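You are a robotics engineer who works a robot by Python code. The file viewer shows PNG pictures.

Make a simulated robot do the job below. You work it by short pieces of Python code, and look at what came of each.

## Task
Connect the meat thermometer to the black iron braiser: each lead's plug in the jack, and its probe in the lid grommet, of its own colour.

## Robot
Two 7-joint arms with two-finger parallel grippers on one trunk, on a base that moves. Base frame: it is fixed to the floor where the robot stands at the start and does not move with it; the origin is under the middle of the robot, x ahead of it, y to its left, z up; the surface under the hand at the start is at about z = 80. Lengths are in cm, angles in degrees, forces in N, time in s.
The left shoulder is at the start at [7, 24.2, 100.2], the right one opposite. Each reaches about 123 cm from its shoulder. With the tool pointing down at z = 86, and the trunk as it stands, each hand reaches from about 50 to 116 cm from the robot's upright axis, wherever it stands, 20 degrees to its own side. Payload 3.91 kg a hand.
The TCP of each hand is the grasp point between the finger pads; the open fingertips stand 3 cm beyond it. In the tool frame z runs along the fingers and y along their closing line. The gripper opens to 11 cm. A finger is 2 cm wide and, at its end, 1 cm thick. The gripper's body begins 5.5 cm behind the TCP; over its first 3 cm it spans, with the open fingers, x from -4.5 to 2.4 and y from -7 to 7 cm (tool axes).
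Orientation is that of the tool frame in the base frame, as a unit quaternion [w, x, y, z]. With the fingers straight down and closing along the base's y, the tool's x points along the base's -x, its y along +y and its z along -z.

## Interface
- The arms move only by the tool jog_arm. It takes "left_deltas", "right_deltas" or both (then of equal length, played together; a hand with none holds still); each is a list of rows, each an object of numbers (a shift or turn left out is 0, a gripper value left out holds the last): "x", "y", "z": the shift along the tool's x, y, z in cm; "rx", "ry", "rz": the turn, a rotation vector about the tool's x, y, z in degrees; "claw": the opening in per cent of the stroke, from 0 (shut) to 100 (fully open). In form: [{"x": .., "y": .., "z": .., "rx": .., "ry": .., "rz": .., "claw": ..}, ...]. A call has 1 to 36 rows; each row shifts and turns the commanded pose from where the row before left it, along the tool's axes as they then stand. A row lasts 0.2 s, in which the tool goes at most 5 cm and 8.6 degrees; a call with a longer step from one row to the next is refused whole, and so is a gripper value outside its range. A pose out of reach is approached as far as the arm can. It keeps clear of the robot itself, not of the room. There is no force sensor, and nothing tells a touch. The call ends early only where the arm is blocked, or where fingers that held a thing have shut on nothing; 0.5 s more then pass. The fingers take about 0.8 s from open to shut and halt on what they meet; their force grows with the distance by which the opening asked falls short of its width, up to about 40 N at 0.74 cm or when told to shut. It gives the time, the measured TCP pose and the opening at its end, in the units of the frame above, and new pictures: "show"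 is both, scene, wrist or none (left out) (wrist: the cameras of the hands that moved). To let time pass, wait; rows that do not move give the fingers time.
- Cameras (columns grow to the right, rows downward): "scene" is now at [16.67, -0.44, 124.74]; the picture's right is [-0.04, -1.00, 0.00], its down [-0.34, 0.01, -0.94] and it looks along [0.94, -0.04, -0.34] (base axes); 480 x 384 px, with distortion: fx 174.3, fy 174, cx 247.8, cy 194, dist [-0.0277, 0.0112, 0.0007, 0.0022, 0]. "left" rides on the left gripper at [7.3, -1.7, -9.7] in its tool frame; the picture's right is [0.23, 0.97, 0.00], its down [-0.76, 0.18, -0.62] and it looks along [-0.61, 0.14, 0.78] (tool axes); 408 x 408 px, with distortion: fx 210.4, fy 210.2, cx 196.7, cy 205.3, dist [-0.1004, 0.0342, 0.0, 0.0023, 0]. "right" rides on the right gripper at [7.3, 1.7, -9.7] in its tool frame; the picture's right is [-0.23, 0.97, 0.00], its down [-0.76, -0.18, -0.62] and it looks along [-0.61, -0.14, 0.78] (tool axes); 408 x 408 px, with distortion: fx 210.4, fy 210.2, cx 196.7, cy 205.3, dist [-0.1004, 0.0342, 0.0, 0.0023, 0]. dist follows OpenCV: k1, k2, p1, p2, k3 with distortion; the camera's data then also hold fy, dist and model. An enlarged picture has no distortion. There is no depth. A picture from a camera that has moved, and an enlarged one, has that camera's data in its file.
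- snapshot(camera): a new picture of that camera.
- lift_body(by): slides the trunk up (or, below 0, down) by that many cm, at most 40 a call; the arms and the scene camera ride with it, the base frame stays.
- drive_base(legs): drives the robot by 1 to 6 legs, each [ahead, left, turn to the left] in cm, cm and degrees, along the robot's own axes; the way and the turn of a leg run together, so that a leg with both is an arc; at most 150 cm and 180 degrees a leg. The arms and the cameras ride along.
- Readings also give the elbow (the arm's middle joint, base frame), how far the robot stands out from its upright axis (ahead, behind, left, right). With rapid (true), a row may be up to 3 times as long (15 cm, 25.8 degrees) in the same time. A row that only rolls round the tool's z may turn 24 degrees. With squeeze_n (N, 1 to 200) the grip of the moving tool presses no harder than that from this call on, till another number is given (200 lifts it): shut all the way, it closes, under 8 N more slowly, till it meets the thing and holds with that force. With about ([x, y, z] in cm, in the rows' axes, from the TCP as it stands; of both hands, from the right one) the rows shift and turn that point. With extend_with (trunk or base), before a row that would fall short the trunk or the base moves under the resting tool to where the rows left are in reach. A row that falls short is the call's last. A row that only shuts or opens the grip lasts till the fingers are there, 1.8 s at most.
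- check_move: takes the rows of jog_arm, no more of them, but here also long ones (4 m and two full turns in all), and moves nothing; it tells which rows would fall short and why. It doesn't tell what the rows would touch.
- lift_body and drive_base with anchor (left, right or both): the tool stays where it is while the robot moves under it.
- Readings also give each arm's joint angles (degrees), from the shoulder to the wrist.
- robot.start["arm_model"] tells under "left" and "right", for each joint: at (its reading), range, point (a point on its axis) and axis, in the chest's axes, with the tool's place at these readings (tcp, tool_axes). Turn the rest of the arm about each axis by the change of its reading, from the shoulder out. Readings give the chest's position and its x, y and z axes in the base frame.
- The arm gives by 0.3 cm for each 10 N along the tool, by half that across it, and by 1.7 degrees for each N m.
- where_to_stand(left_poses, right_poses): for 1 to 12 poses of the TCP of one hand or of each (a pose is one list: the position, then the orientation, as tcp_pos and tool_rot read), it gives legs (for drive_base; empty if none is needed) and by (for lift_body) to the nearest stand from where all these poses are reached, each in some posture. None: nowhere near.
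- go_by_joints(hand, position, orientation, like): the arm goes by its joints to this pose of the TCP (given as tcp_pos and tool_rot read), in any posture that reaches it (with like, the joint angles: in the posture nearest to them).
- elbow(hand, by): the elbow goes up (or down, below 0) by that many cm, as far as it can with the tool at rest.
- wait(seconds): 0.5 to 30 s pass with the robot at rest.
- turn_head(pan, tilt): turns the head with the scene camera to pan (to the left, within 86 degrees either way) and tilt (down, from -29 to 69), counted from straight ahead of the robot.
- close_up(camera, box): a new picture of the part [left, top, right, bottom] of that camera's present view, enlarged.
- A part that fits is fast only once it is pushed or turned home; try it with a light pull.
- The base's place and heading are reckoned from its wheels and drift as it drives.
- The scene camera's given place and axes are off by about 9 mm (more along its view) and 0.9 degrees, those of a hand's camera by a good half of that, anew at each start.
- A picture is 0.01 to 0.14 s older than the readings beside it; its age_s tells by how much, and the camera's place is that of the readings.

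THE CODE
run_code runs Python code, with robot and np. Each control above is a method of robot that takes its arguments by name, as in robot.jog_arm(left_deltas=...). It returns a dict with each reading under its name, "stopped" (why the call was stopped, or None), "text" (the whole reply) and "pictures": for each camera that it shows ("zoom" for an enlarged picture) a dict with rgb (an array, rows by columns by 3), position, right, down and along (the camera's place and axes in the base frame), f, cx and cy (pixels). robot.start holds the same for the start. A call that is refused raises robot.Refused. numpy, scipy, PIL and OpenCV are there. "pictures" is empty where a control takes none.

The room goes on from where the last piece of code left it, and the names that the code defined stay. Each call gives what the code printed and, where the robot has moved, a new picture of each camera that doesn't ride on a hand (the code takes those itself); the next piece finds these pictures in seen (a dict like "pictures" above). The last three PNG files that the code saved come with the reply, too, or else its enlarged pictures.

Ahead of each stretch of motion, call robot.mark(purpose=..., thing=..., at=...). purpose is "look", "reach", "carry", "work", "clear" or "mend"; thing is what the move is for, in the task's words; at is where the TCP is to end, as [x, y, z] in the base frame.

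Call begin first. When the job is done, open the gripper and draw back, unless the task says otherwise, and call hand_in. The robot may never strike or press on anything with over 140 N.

Request:
begin()

```text
The code runs in /workdir/runs/start0.
time: 0.0
left_tcp_pos: [63.81, 26.08, 115.08]
left_tool_rot: [-0.001, 0.0, 1.0, 0.0]
left_finger_gap: 11.01
left_joint angles: [107.5, 52.5, -71.6, 110.4, 112.7, -115.3, 64.8]
left_elbow: [40.51, 64.94, 112.03]
right_tcp_pos: [77.18, -33.44, 108.02]
right_tool_rot: [-0.001, 0.0, 1.0, 0.0]
right_finger_gap: 11.0
right_joint angles: [96.7, 51.1, -68.8, 96.5, -82.6, 115.3, -132.3]
right_elbow: [43.04, -64.19, 105.72]
trunk travel left (down, up): [-44.7, 49.3]
robot x, y, heading: [0.35, 0.12, -0.1]
stands out: [83.8, 27.0, 74.1, 73.6]
chest position: [0.95, 0.08, 100.03]
chest axes: [[1.0, 0.0, -0.0093], [0.0, 1.0, 0.0002], [0.0093, -0.0002, 1.0]]
head pan, tilt: [-2.3, 19.5]
at 0 s; pictures: scene
```

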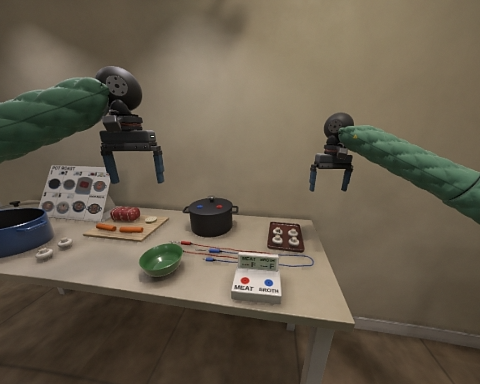

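```python
from PIL import Image
import cv2
print(robot.start.keys())
print(robot.start['arm_model'])
def save(p,name):
    Image.fromarray(p['rgb'] if isinstance(p,dict) else p).save(name)
z1=robot.close_up(camera='scene',box=[160,180,330,316])['pictures']['zoom']
print({k:v for k,v in z1.items() if k!='rgb'}, z1['rgb'].shape)
save(z1,'z1.png')
l0=robot.snapshot(camera='left')['pictures']['left']; save(l0,'l0.png')
r0=robot.snapshot(camera='right')['pictures']['right']; save(r0,'r0.png')
print({k:v for k,v in r0.items() if k!='rgb'})
```

```text
dict_keys(['stopped', 'text', 'time', 'left_tcp_pos', 'left_tool_rot', 'left_finger_gap', 'left_joint angles', 'left_elbow', 'right_tcp_pos', 'right_tool_rot', 'right_finger_gap', 'right_joint angles', 'right_elbow', 'trunk travel left (down, up)', 'robot x, y, heading', 'stands out', 'chest position', 'chest axes', 'head pan, tilt', 'pictures', 'arm_model'])
{'left': {'at': [107.46, 52.48, -71.59, 110.45, 112.72, -115.26, 64.82], 'range': [[-66.0, 170.0], [-23.0, 147.0], [-147.0, 147.0], [2.0, 144.0], [-164.0, 164.0], [-115.0, 115.0], [-172.0, 172.0]], 'point': [[6.07, 15.61, 0.13], [6.07, 24.27, 0.13], [15.47, 37.14, 3.18], [39.7, 65.02, 12.27], [48.53, 53.95, 20.54], [61.33, 26.17, 35.26], [61.42, 26.16, 29.76]], 'axis': [[0.0, -1.0, 0.0002], [-0.3088, 0.0002, 0.9511], [-0.5793, -0.7931, -0.1879], [0.5312, -0.1925, -0.8251], [-0.3769, 0.8185, -0.4336], [-0.9051, -0.4249, -0.0154], [-0.0172, 0.0004, 0.9999]], 'slides': [False, False, False, False, False, False, False], 'tcp': [61.65, 26.16, 16.26], 'tool_axes': [[-0.9999, 0.0006, -0.0172], [0.0006, 1.0, -0.0004], [0.0172, -0.0004, -0.9999]]}, 'right': {'at': [96.71, 51.12, -68.8, 96.46, -82.59, 115.34, -132.27], 'range': [[-66.0, 170.0], [-23.0, 147.0], [-147.0, 147.0], [2.0,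 144.0], [-164.0, 164.0], [-115.0, 115.0], [-172.0, 172.0]], 'point': [[6.07, -15.57, 0.13], [6.07, -24.23, 0.14], [16.17, -36.86, 1.42], [42.25, -64.15, 6.09], [54.42, -56.09, 13.57], [74.79, -33.37, 28.44], [74.88, -33.38, 22.95]], 'axis': [[0.0, -1.0, 0.0002], [0.126, -0.0002, -0.992], [0.6227, -0.7784, 0.0792], [-0.3966, -0.2268, 0.8895], [0.6001, 0.6692, 0.4382], [-0.74, 0.6724, -0.0135], [0.0176, -0.0007, -0.9998]], 'slides': [False, False, False, False, False, False, False], 'tcp': [75.12, -33.39, 9.45], 'tool_axes': [[-0.9998, -0.0002, -0.0176], [-0.0002, 1.0, -0.0007], [0.0176, -0.0007, -0.9998]]}}
{'position': array([ 16.67,  -0.44, 124.74]), 'right': array([-3.970e-02, -9.992e-01,  2.000e-04]), 'down': array([-0.3426,  0.0134, -0.9394]), 'along': array([ 0.9386, -0.0373, -0.3429]), 'f': 484.2, 'cx': 249.1, 'cy': 39.2, 'age_s': 0.016} (384, 480, 3)
{'position': array([ 69.87, -31.65, 117.91]), 'right': array([2.277e-01, 9.737e-01, 8.000e-04]), 'down': array([ 0.7616, -0.1786,  0.6229]), 'along': array([ 0.6066, -0.1412, -0.7822]), 'f': 210.4, 'cx': 196.7, 'cy': 205.3, 'fy': 210.2, 'dist': array([-0.1004,  0.0342,  0.    ,  0.0023,  0.    ]), 'model': 'radial', 'age_s': 0.02}
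at 0 s; pictures: z1.png, l0.png, r0.png
```

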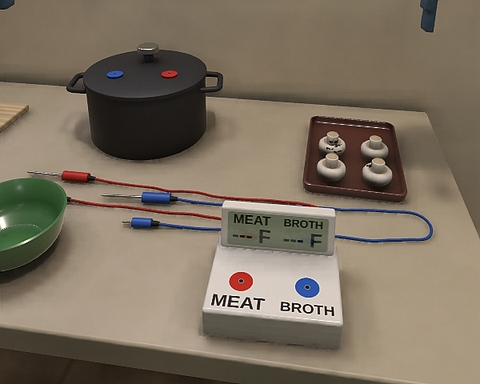

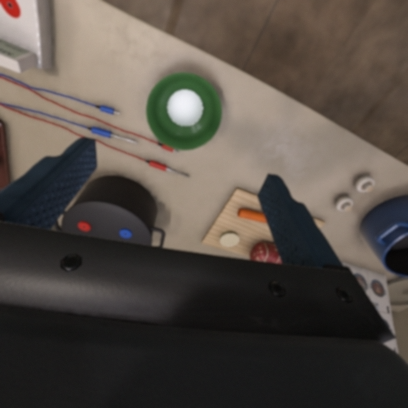

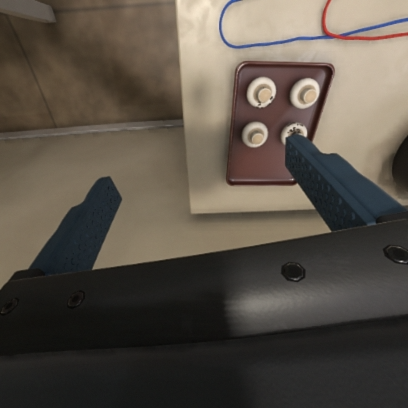

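```python
def cu(cam,box,name=None,scale=2):
    p=robot.close_up(camera=cam,box=[float(b) for b in box])['pictures']['zoom']
    if name:
        im=cv2.resize(p['rgb'],None,fx=scale,fy=scale,interpolation=cv2.INTER_CUBIC)
        save(im,name)
    return p
sA=cu('scene',[160,222,240,286],'sA.png')
lA=cu('left',[80,80,200,200],'lA.png')
sB=cu('scene',[218,243,298,307],'sB.png')
for p in (sA,lA,sB): print({k:v for k,v in p.items() if k!='rgb'},p['rgb'].shape)
```

```text
{'position': array([ 16.67,  -0.44, 124.74]), 'right': array([-3.970e-02, -9.992e-01,  2.000e-04]), 'down': array([-0.3426,  0.0134, -0.9394]), 'along': array([ 0.9386, -0.0373, -0.3429]), 'f': 1025.8, 'cx': 525.3, 'cy': -165.1, 'age_s': 0.016} (384, 480, 3)
{'position': array([ 56.38,  24.54, 124.84]), 'right': array([-2.276e-01,  9.738e-01,  5.000e-04]), 'down': array([0.7626, 0.1779, 0.6219]), 'along': array([ 0.6055,  0.1419, -0.783 ]), 'f': 671.0, 'cx': 397.0, 'cy': 425.0, 'age_s': 0.042} (408, 408, 3)
{'position': array([ 16.67,  -0.44, 124.74]), 'right': array([-3.970e-02, -9.992e-01,  2.000e-04]), 'down': array([-0.3426,  0.0134, -0.9394]), 'along': array([ 0.9386, -0.0373, -0.3429]), 'f': 1027.1, 'cx': 180.6, 'cy': -289.9, 'age_s': 0.016} (384, 480, 3)
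at 0 s; pictures: sA.png, lA.png, sB.png
```

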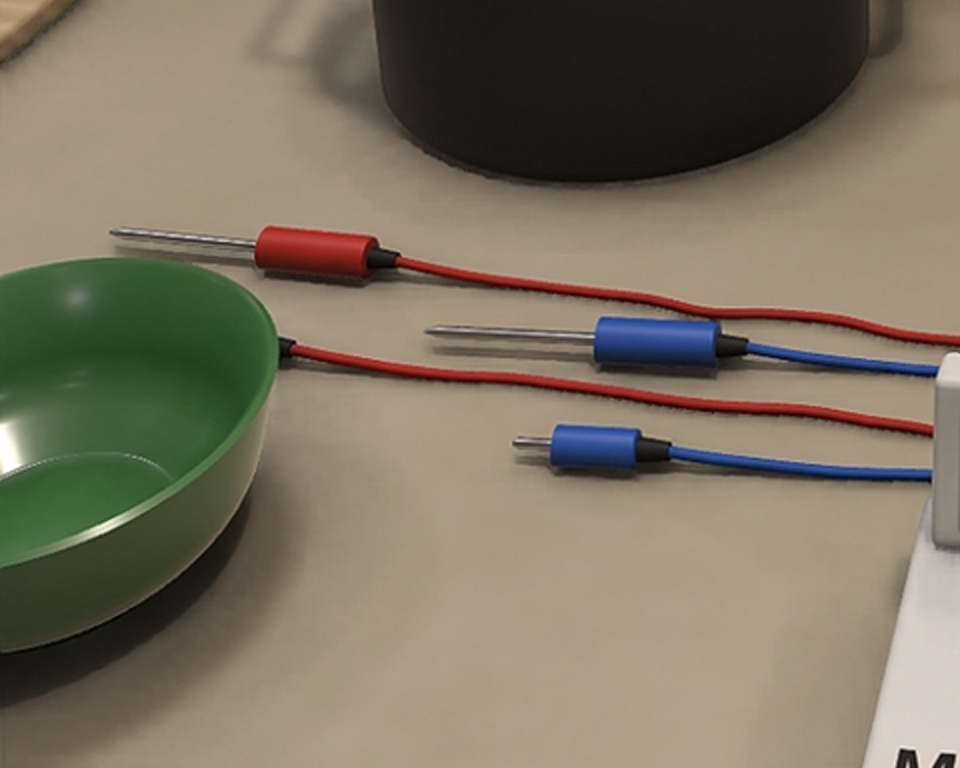

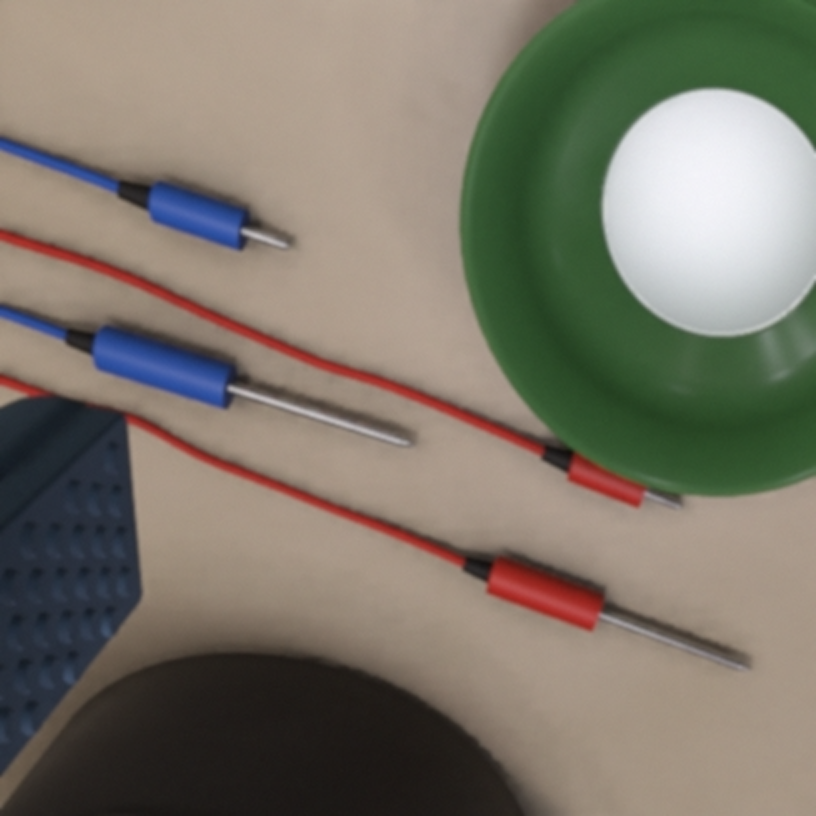

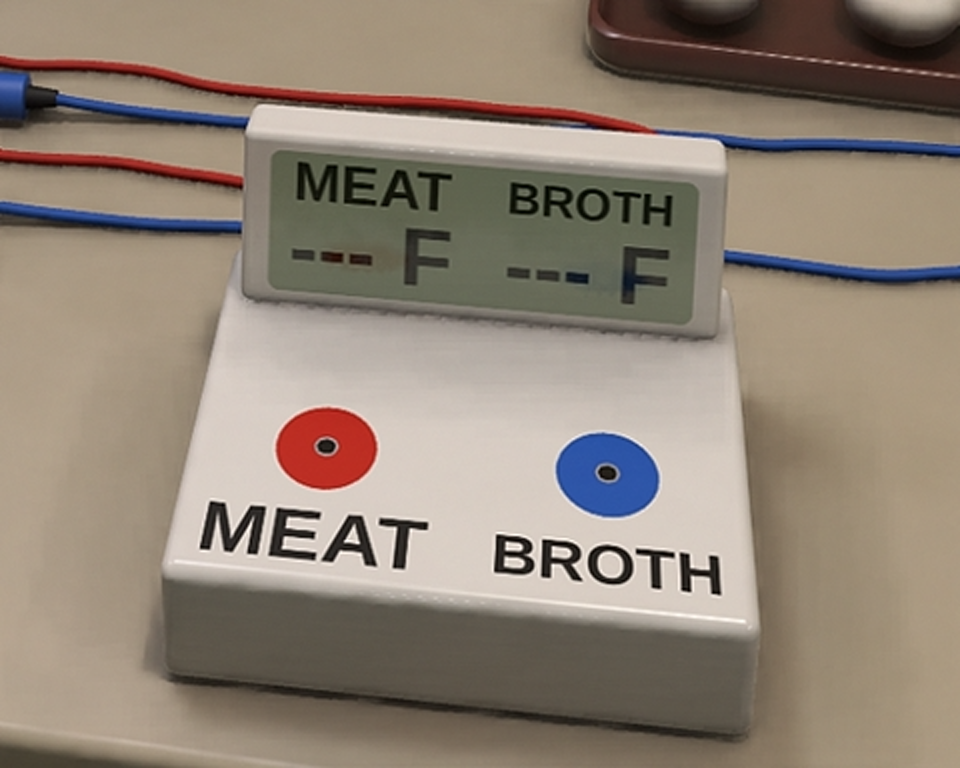

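```python
sC=cu('scene',[172,185,252,249],'sC.png')
lB=cu('left',[50,160,170,280],'lB.png')
rA=cu('right',[208,0,408,200],'rA.png')
for p in (sC,lB,rA): print({k:v for k,v in p.items() if k!='rgb'},p['rgb'].shape)
```

```text
{'position': array([ 16.67,  -0.44, 124.74]), 'right': array([-3.970e-02, -9.992e-01,  2.000e-04]), 'down': array([-0.3426,  0.0134, -0.9394]), 'along': array([ 0.9386, -0.0373, -0.3429]), 'f': 1035.2, 'cx': 454.6, 'cy': 53.9, 'age_s': 0.016} (384, 480, 3)
{'position': array([ 56.38,  24.54, 124.84]), 'right': array([-2.276e-01,  9.738e-01,  5.000e-04]), 'down': array([0.7626, 0.1779, 0.6219]), 'along': array([ 0.6055,  0.1419, -0.783 ]), 'f': 665.5, 'cx': 492.7, 'cy': 154.2, 'age_s': 0.042} (408, 408, 3)
{'position': array([ 69.87, -31.65, 117.91]), 'right': array([2.277e-01, 9.737e-01, 8.000e-04]), 'down': array([ 0.7616, -0.1786,  0.6229]), 'along': array([ 0.6066, -0.1412, -0.7822]), 'f': 397.8, 'cx': -20.6, 'cy': 418.0, 'age_s': 0.02} (408, 408, 3)
at 0 s; pictures: sC.png, lB.png, rA.png
```

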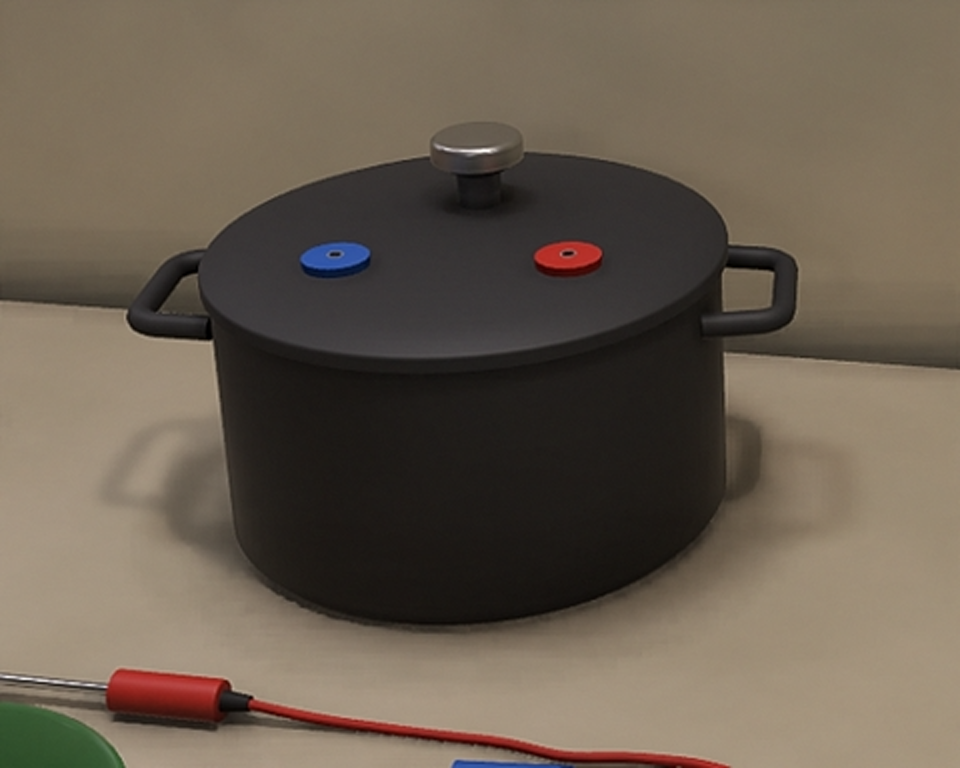

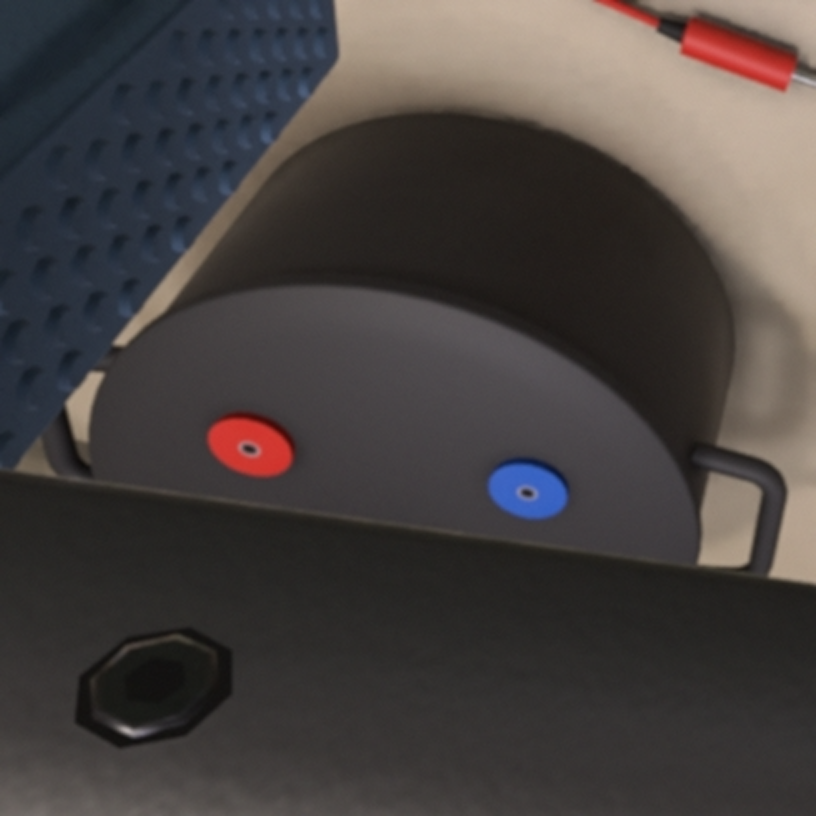

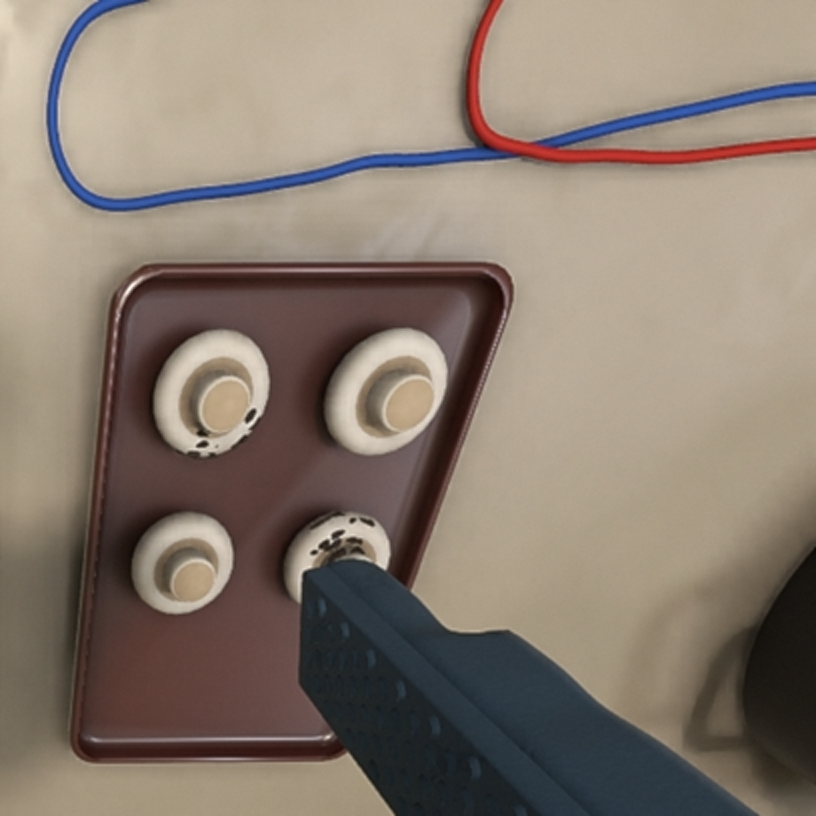

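```python
lC=cu('left',[0,0,120,120],'lC.png')
lD=cu('left',[125,60,245,180],'lD.png')
sD=cu('scene',[20,150,200,294],'sD.png')
for p in (lC,lD,sD): print({k:v for k,v in p.items() if k!='rgb'},p['rgb'].shape)
```

```text
{'position': array([ 56.38,  24.54, 124.84]), 'right': array([-2.276e-01,  9.738e-01,  5.000e-04]), 'down': array([0.7626, 0.1779, 0.6219]), 'along': array([ 0.6055,  0.1419, -0.783 ]), 'f': 636.5, 'cx': 647.6, 'cy': 673.4, 'age_s': 0.042} (408, 408, 3)
{'position': array([ 56.38,  24.54, 124.84]), 'right': array([-2.276e-01,  9.738e-01,  5.000e-04]), 'down': array([0.7626, 0.1779, 0.6219]), 'along': array([ 0.6055,  0.1419, -0.783 ]), 'f': 669.6, 'cx': 244.9, 'cy': 488.6, 'age_s': 0.042} (408, 408, 3)
{'position': array([ 16.67,  -0.44, 124.74]), 'right': array([-3.970e-02, -9.992e-01,  2.000e-04]), 'down': array([-0.3426,  0.0134, -0.9394]), 'along': array([ 0.9386, -0.0373, -0.3429]), 'f': 452.3, 'cx': 604.5, 'cy': 118.1, 'age_s': 0.016} (384, 480, 3)
at 0 s; pictures: lC.png, lD.png, sD.png
```

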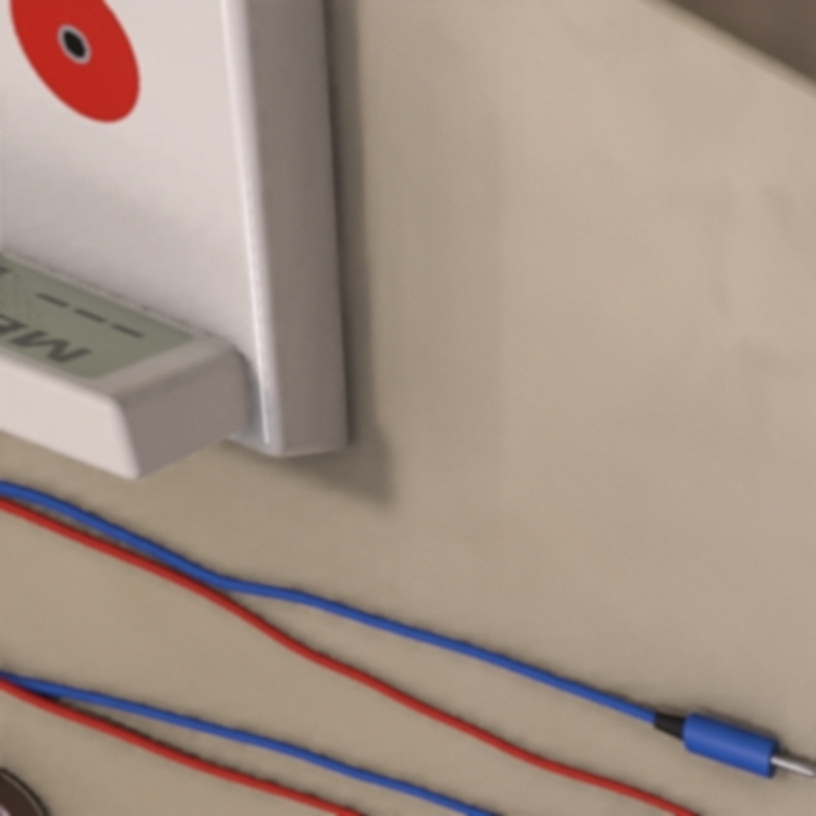

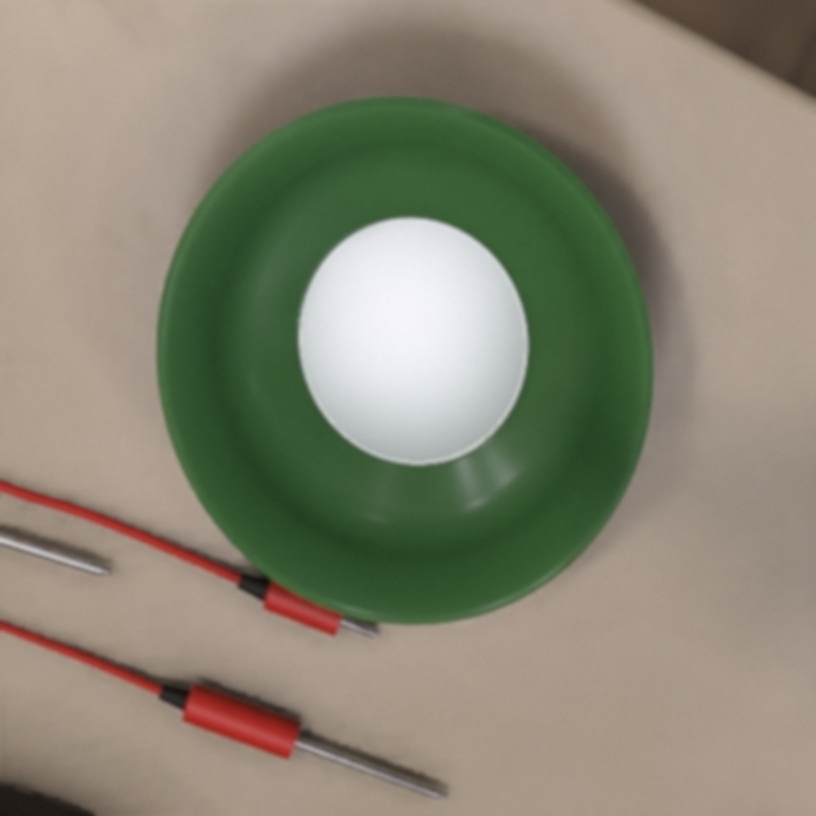

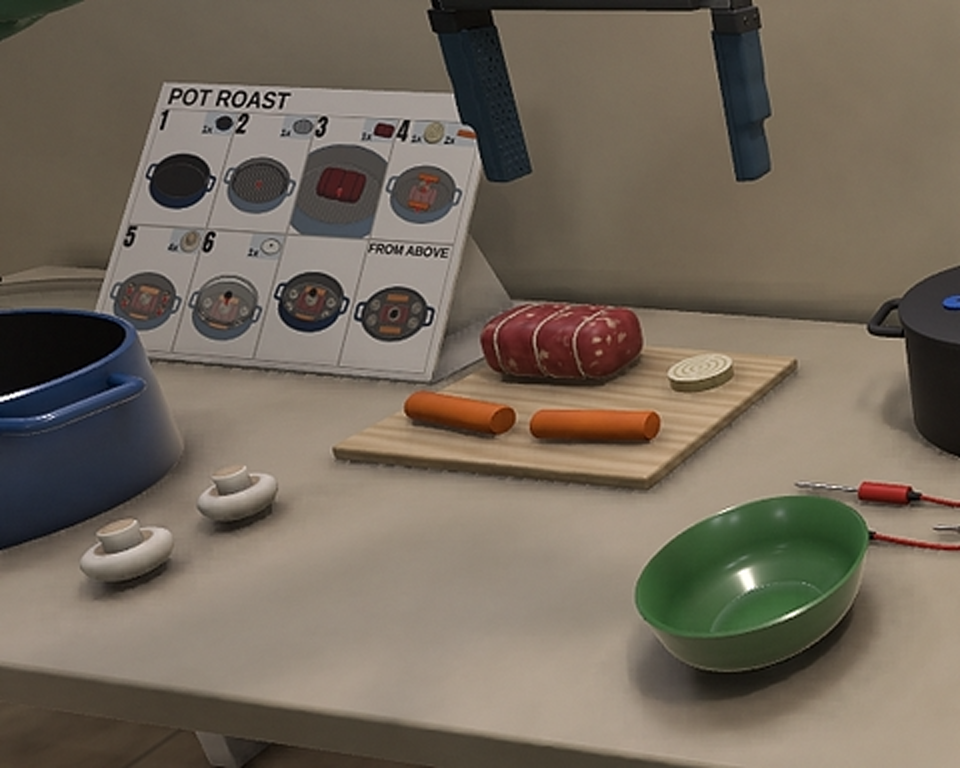

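```python
from scipy.spatial.transform import Rotation as Rot, Slerp
np.set_printoptions(precision=2,suppress=True,linewidth=150)
def ray(p,u,v,s=2):
    u=(u+0.5)/s-0.5; v=(v+0.5)/s-0.5
    if 'dist' in p:
        K=np.array([[p['f'],0,p['cx']],[0,p['fy'],p['cy']],[0,0,1]])
        x,y=cv2.undistortPoints(np.array([[[u,v]]],float),K,np.array(p['dist'])).ravel()
    else:
        x=(u-p['cx'])/p['f']; y=(v-p['cy'])/p['f']
    d=np.array(p['along'])+x*np.array(p['right'])+y*np.array(p['down'])
    return np.array(p['position'],float), d/np.linalg.norm(d)
def tri(*rays):
    A=np.zeros((3,3));b=np.zeros(3)
    for o,d in rays:
        M=np.eye(3)-np.outer(d,d);A+=M;b+=M@o
    X=np.linalg.solve(A,b)
    return X,[round(float(np.linalg.norm(np.cross(X-o,d))),2) for o,d in rays]
def onz(r,z):
    o,d=r; return o+d*(z-o[2])/d[2]
def proj(p,X,s=2):
    X=np.array(X,float)-p['position']
    x=X@p['right']/(X@p['along']);y=X@p['down']/(X@p['along'])
    if 'dist' in p:
        k1,k2,p1,p2,k3=p['dist'];r2=x*x+y*y
        f=1+k1*r2+k2*r2*r2
        x,y=x*f+2*p1*x*y+p2*(r2+2*x*x),y*f+p1*(r2+2*y*y)+2*p2*x*y
    return np.array([(p['cx']+p['f']*x+0.5)*s-0.5,(p['cy']+p.get('fy',p['f'])*y+0.5)*s-0.5])
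pts={
'redprobe_tip':((sA,110,233),(lA,750,664)),
'redprobe_front':((sA,259,247),(lA,600,610)),
'redprobe_cable':((sA,398,261),(lA,466,563)),
'blueprobe_tip':((sA,425,331),(lA,414,442)),
'blueprobe_front':((sA,597,339),(lA,231,387)),
'blueprobe_cable':((sA,747,347),(lA,68,336)),
'blueplug_tip':((sA,513,443),(lA,293,243)),
'blueplug_front':((sA,554,446),(lA,244,230)),
'blueplug_cable':((sA,670,451),(lA,120,188)),
'redplug_cable':((sA,294,349),(lA,545,452)),
'gromB':((sC,335,254),(lB,527,492)),
'gromR':((sC,568,254),(lB,249,448)),
'jackR':((sB,326,446),(lC,74,44)),
'disp_tl':((sB,255,106),(lC,133,475)),
}
for k,v in pts.items():
    print(k,*tri(*[ray(*a) for a in v]), [onz(ray(*a),80.9) for a in v])
print('redplug', onz(ray(lA,683,504),80.8), onz(ray(lA,645,490),80.8), onz(ray(lA,573,463),80.8))
print('jacks',[onz(ray(sB,326,446),z) for z in (83,84,85)], [onz(ray(sB,607,473),z) for z in (83,84,85)])
print('therm base', onz(ray(sB,168,678),80), onz(ray(sB,748,735),80), onz(ray(lC,347,447),80))
```

```text
redprobe_tip [81.16 29.87 80.71] [1.34, 1.34] [array([79.65, 30.56, 80.9 ]), array([82.01, 28.83, 80.9 ])]
redprobe_front [79.91 24.12 81.01] [1.43, 1.43] [array([78.61, 25.  , 80.9 ]), array([81.03, 23.01, 80.9 ])]
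redprobe_cable [79.27 19.18 80.79] [1.38, 1.38] [array([77.6, 19.9, 80.9]), array([80.25, 18.09, 80.9 ])]
blueprobe_tip [75.14 17.19 80.95] [1.4, 1.4] [array([73.75, 18.03, 80.9 ]), array([76.17, 16.03, 80.9 ])]
blueprobe_front [74.53 11.39 81.05] [1.45, 1.45] [array([73.11, 12.27, 80.9 ]), array([75.65, 10.08, 80.9 ])]
blueprobe_cable [74.05  6.42 81.02] [1.44, 1.44] [array([72.51,  7.3 , 80.9 ]), array([75.15,  5.04, 80.9 ])]
blueplug_tip [69.75 13.2  80.79] [1.37, 1.37] [array([68.26, 14.02, 80.9 ]), array([70.63, 12.05, 80.9 ])]
blueplug_front [69.62 11.85 80.85] [1.47, 1.47] [array([68.08, 12.74, 80.9 ]), array([70.59, 10.6 , 80.9 ])]
blueplug_cable [69.27  8.28 80.87] [1.44, 1.44] [array([67.72,  9.16, 80.9 ]), array([70.22,  6.99, 80.9 ])]
redplug_cable [74.72 21.42 80.57] [1.36, 1.36] [array([72.99, 22.08, 80.9 ]), array([75.51, 20.36, 80.9 ])]
gromB [90.63 17.86 93.17] [1.32, 1.32] [array([115.86,  25.39,  80.9 ]), array([106.07,  13.87,  80.9 ])]
gromR [90.5   9.08 93.17] [1.33, 1.33] [array([115.38,  13.34,  80.9 ]), array([106.  ,   1.38,  80.9 ])]
jackR [56.86 -2.14 83.78] [1.45, 1.45] [array([58.16, -1.16, 80.9 ]), array([57.72, -5.62, 80.9 ])]
disp_tl [64.31 -0.27 88.25] [1.39, 1.39] [array([71.87,  0.83, 80.9 ]), array([66.94, -7.04, 80.9 ])]
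redplug [76.33 25.24 80.8 ] [76.13 23.87 80.8 ] [75.73 21.33 80.8 ]
jacks [array([56.17, -1.12, 83.  ]), array([55.23, -1.1 , 84.  ]), array([54.28, -1.09, 85.  ])] [array([55.08, -8.02, 83.  ]), array([54.16, -7.84, 84.  ]), array([53.24, -7.66, 85.  ])]
therm base [52.38  2.73 80.  ] [ 50.42 -10.71  80.  ] [65.02 -1.47 80.  ]
at 0 s; pictures: none, as the robot has not moved
```

```python
sR=cu('scene',[278,106,390,196],'sR.png')
sL=cu('scene',[55,60,215,188],'sL.png')
sR2=cu('scene',[295,145,365,201],'sR2.png')
for p in (sR,sL,sR2): print({k:v for k,v in p.items() if k!='rgb'},p['rgb'].shape)
```

```text
{'position': array([ 16.67,  -0.44, 124.74]), 'right': array([-0.04, -1.  ,  0.  ]), 'down': array([-0.34,  0.01, -0.94]), 'along': array([ 0.94, -0.04, -0.34]), 'f': 732.1, 'cx': -125.4, 'cy': 375.4, 'age_s': 0.016} (384, 480, 3)
{'position': array([ 16.67,  -0.44, 124.74]), 'right': array([-0.04, -1.  ,  0.  ]), 'down': array([-0.34,  0.01, -0.94]), 'along': array([ 0.94, -0.04, -0.34]), 'f': 507.5, 'cx': 575.5, 'cy': 400.5, 'age_s': 0.016} (384, 480, 3)
{'position': array([ 16.67,  -0.44, 124.74]), 'right': array([-0.04, -1.  ,  0.  ]), 'down': array([-0.34,  0.01, -0.94]), 'along': array([ 0.94, -0.04, -0.34]), 'f': 1181.7, 'cx': -320.3, 'cy': 336.3, 'age_s': 0.016} (384, 480, 3)
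at 0 s; pictures: sR.png, sL.png, sR2.png
```

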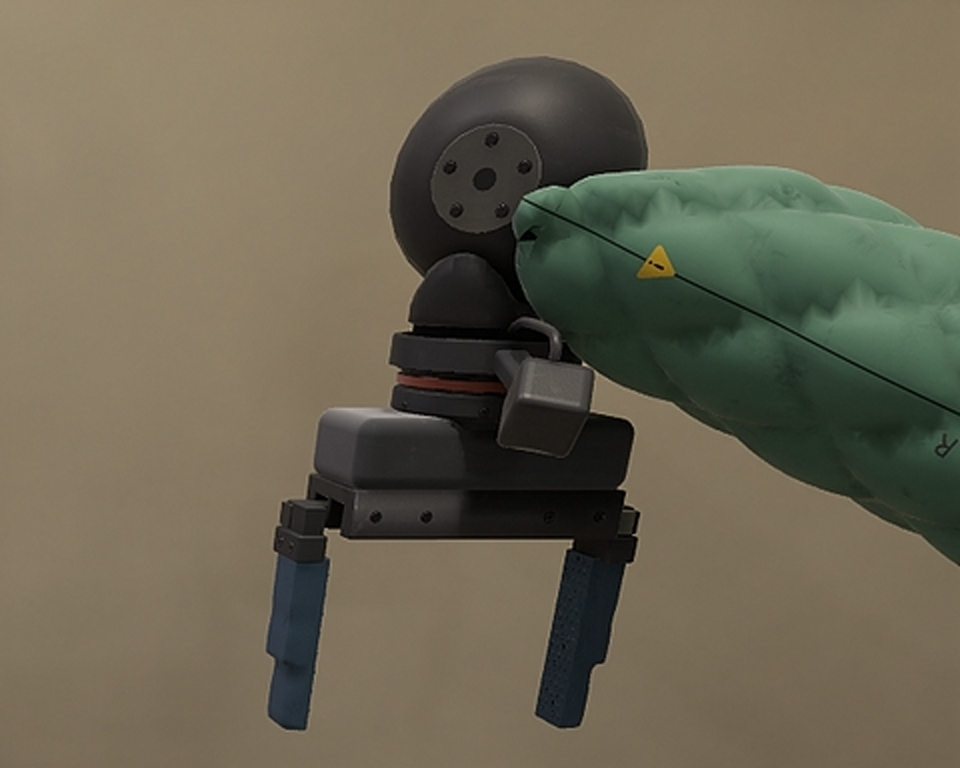

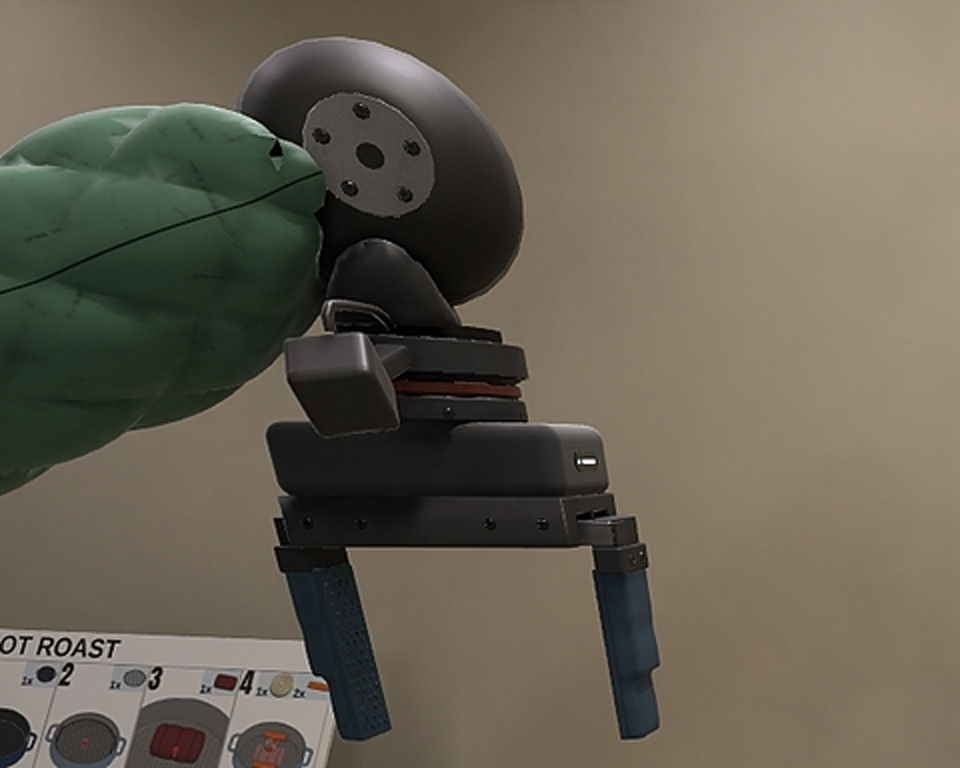

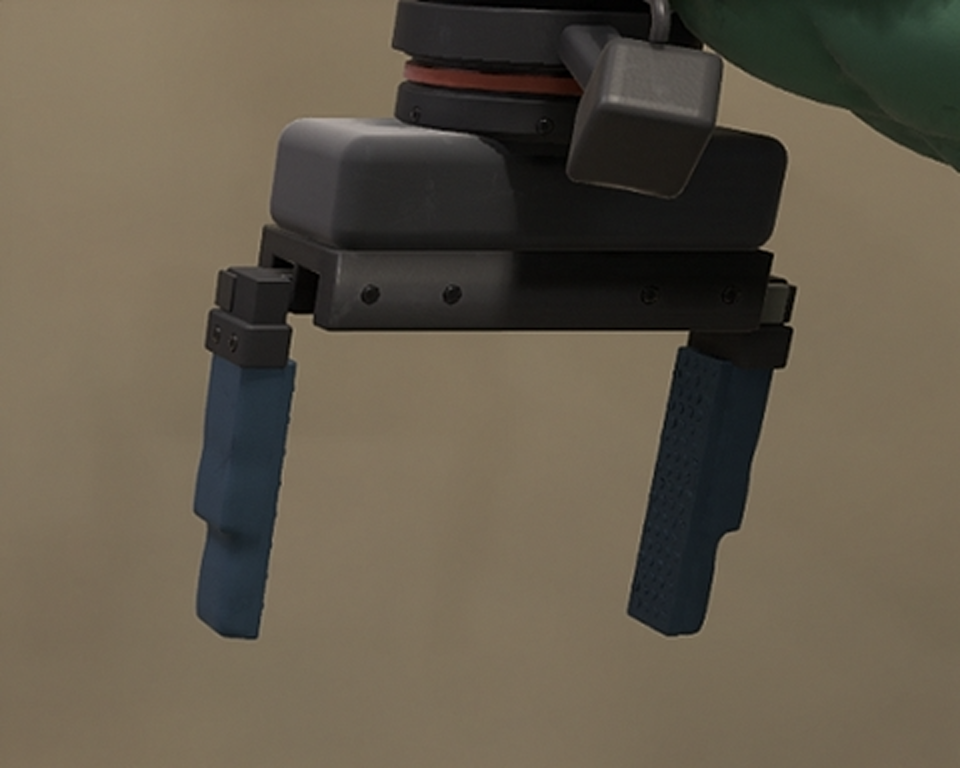

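```python
sL2=cu('scene',[95,135,175,199],'sL2.png')
rF=cu('right',[70,50,330,310],'rF.png')
lF=cu('left',[50,50,310,310],'lF.png')
def q2R(q): return Rot.from_quat([q[1],q[2],q[3],q[0]]).as_matrix()
S0=robot.start
for hand,pics in (('right',[('sR2',sR2),('rF',rF)]),('left',[('sL2',sL2),('lF',lF)])):
    R=q2R(S0[hand+'_tool_rot']);t=np.array(S0[hand+'_tcp_pos'])
    for n,p in pics:
        print(n,[((x,y),proj(p,t+R@np.array([x,y,3])).round(1).tolist()) for x in (1,-1) for y in (5.5,-5.5)])
print(repr(S0['right_tool_rot']),repr(S0['right_tcp_pos']))
```

```text
sR2 [((1, 5.5), [292.5, 590.2]), ((1, -5.5), [692.1, 585.3]), ((-1, 5.5), [262.9, 568.0]), ((-1, -5.5), [651.3, 563.4])]
rF [((1, 5.5), [632.6, 311.6]), ((1, -5.5), [167.1, 411.2]), ((-1, 5.5), [632.5, 390.6]), ((-1, -5.5), [202.1, 475.1])]
sL2 [((1, 5.5), [340.3, 553.4]), ((1, -5.5), [825.9, 548.4]), ((-1, 5.5), [394.1, 530.9]), ((-1, -5.5), [860.5, 526.3])]
lF [((1, 5.5), [687.2, 416.6]), ((1, -5.5), [219.8, 317.8]), ((-1, 5.5), [653.1, 480.2]), ((-1, -5.5), [221.1, 396.5])]
[-0.001, 0.0, 1.0, 0.0] [77.18, -33.44, 108.02]
at 0 s; pictures: sL2.png, rF.png, lF.png
```

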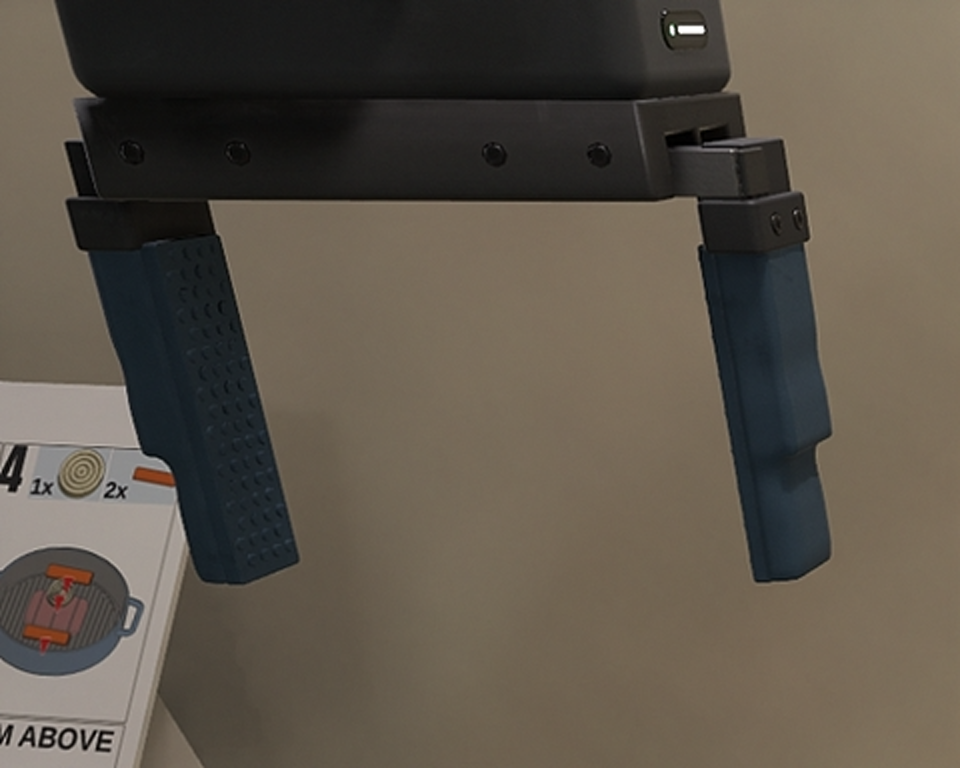

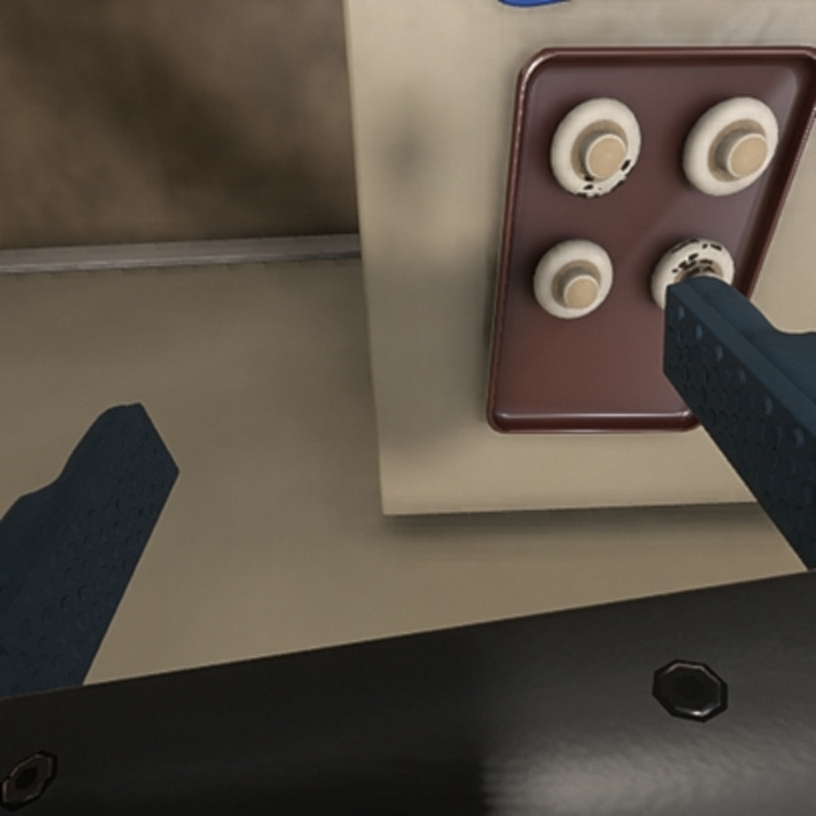

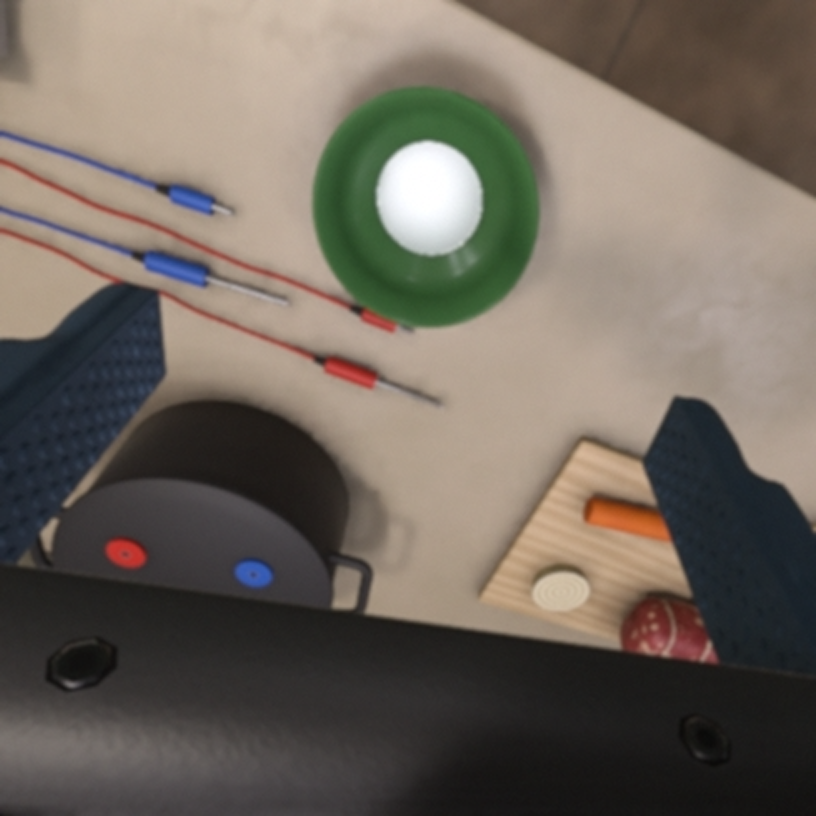

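```python
sT=cu('scene',[255,210,335,274],'sT.png')
rS=cu('right',[0,0,408,408],'rS.png')
lS=cu('left',[0,0,408,408],'lS.png')
for p in (sT,rS,lS): print({k:v for k,v in p.items() if k in('f','cx','cy')},p['rgb'].shape)
```

```text
{'f': 1035.2, 'cx': -41.6, 'cy': -95.1} (384, 480, 3)
{'f': 195.8, 'cx': 197.8, 'cy': 205.3} (408, 408, 3)
{'f': 195.8, 'cx': 197.8, 'cy': 205.3} (408, 408, 3)
at 0 s; pictures: sT.png, rS.png, lS.png
```

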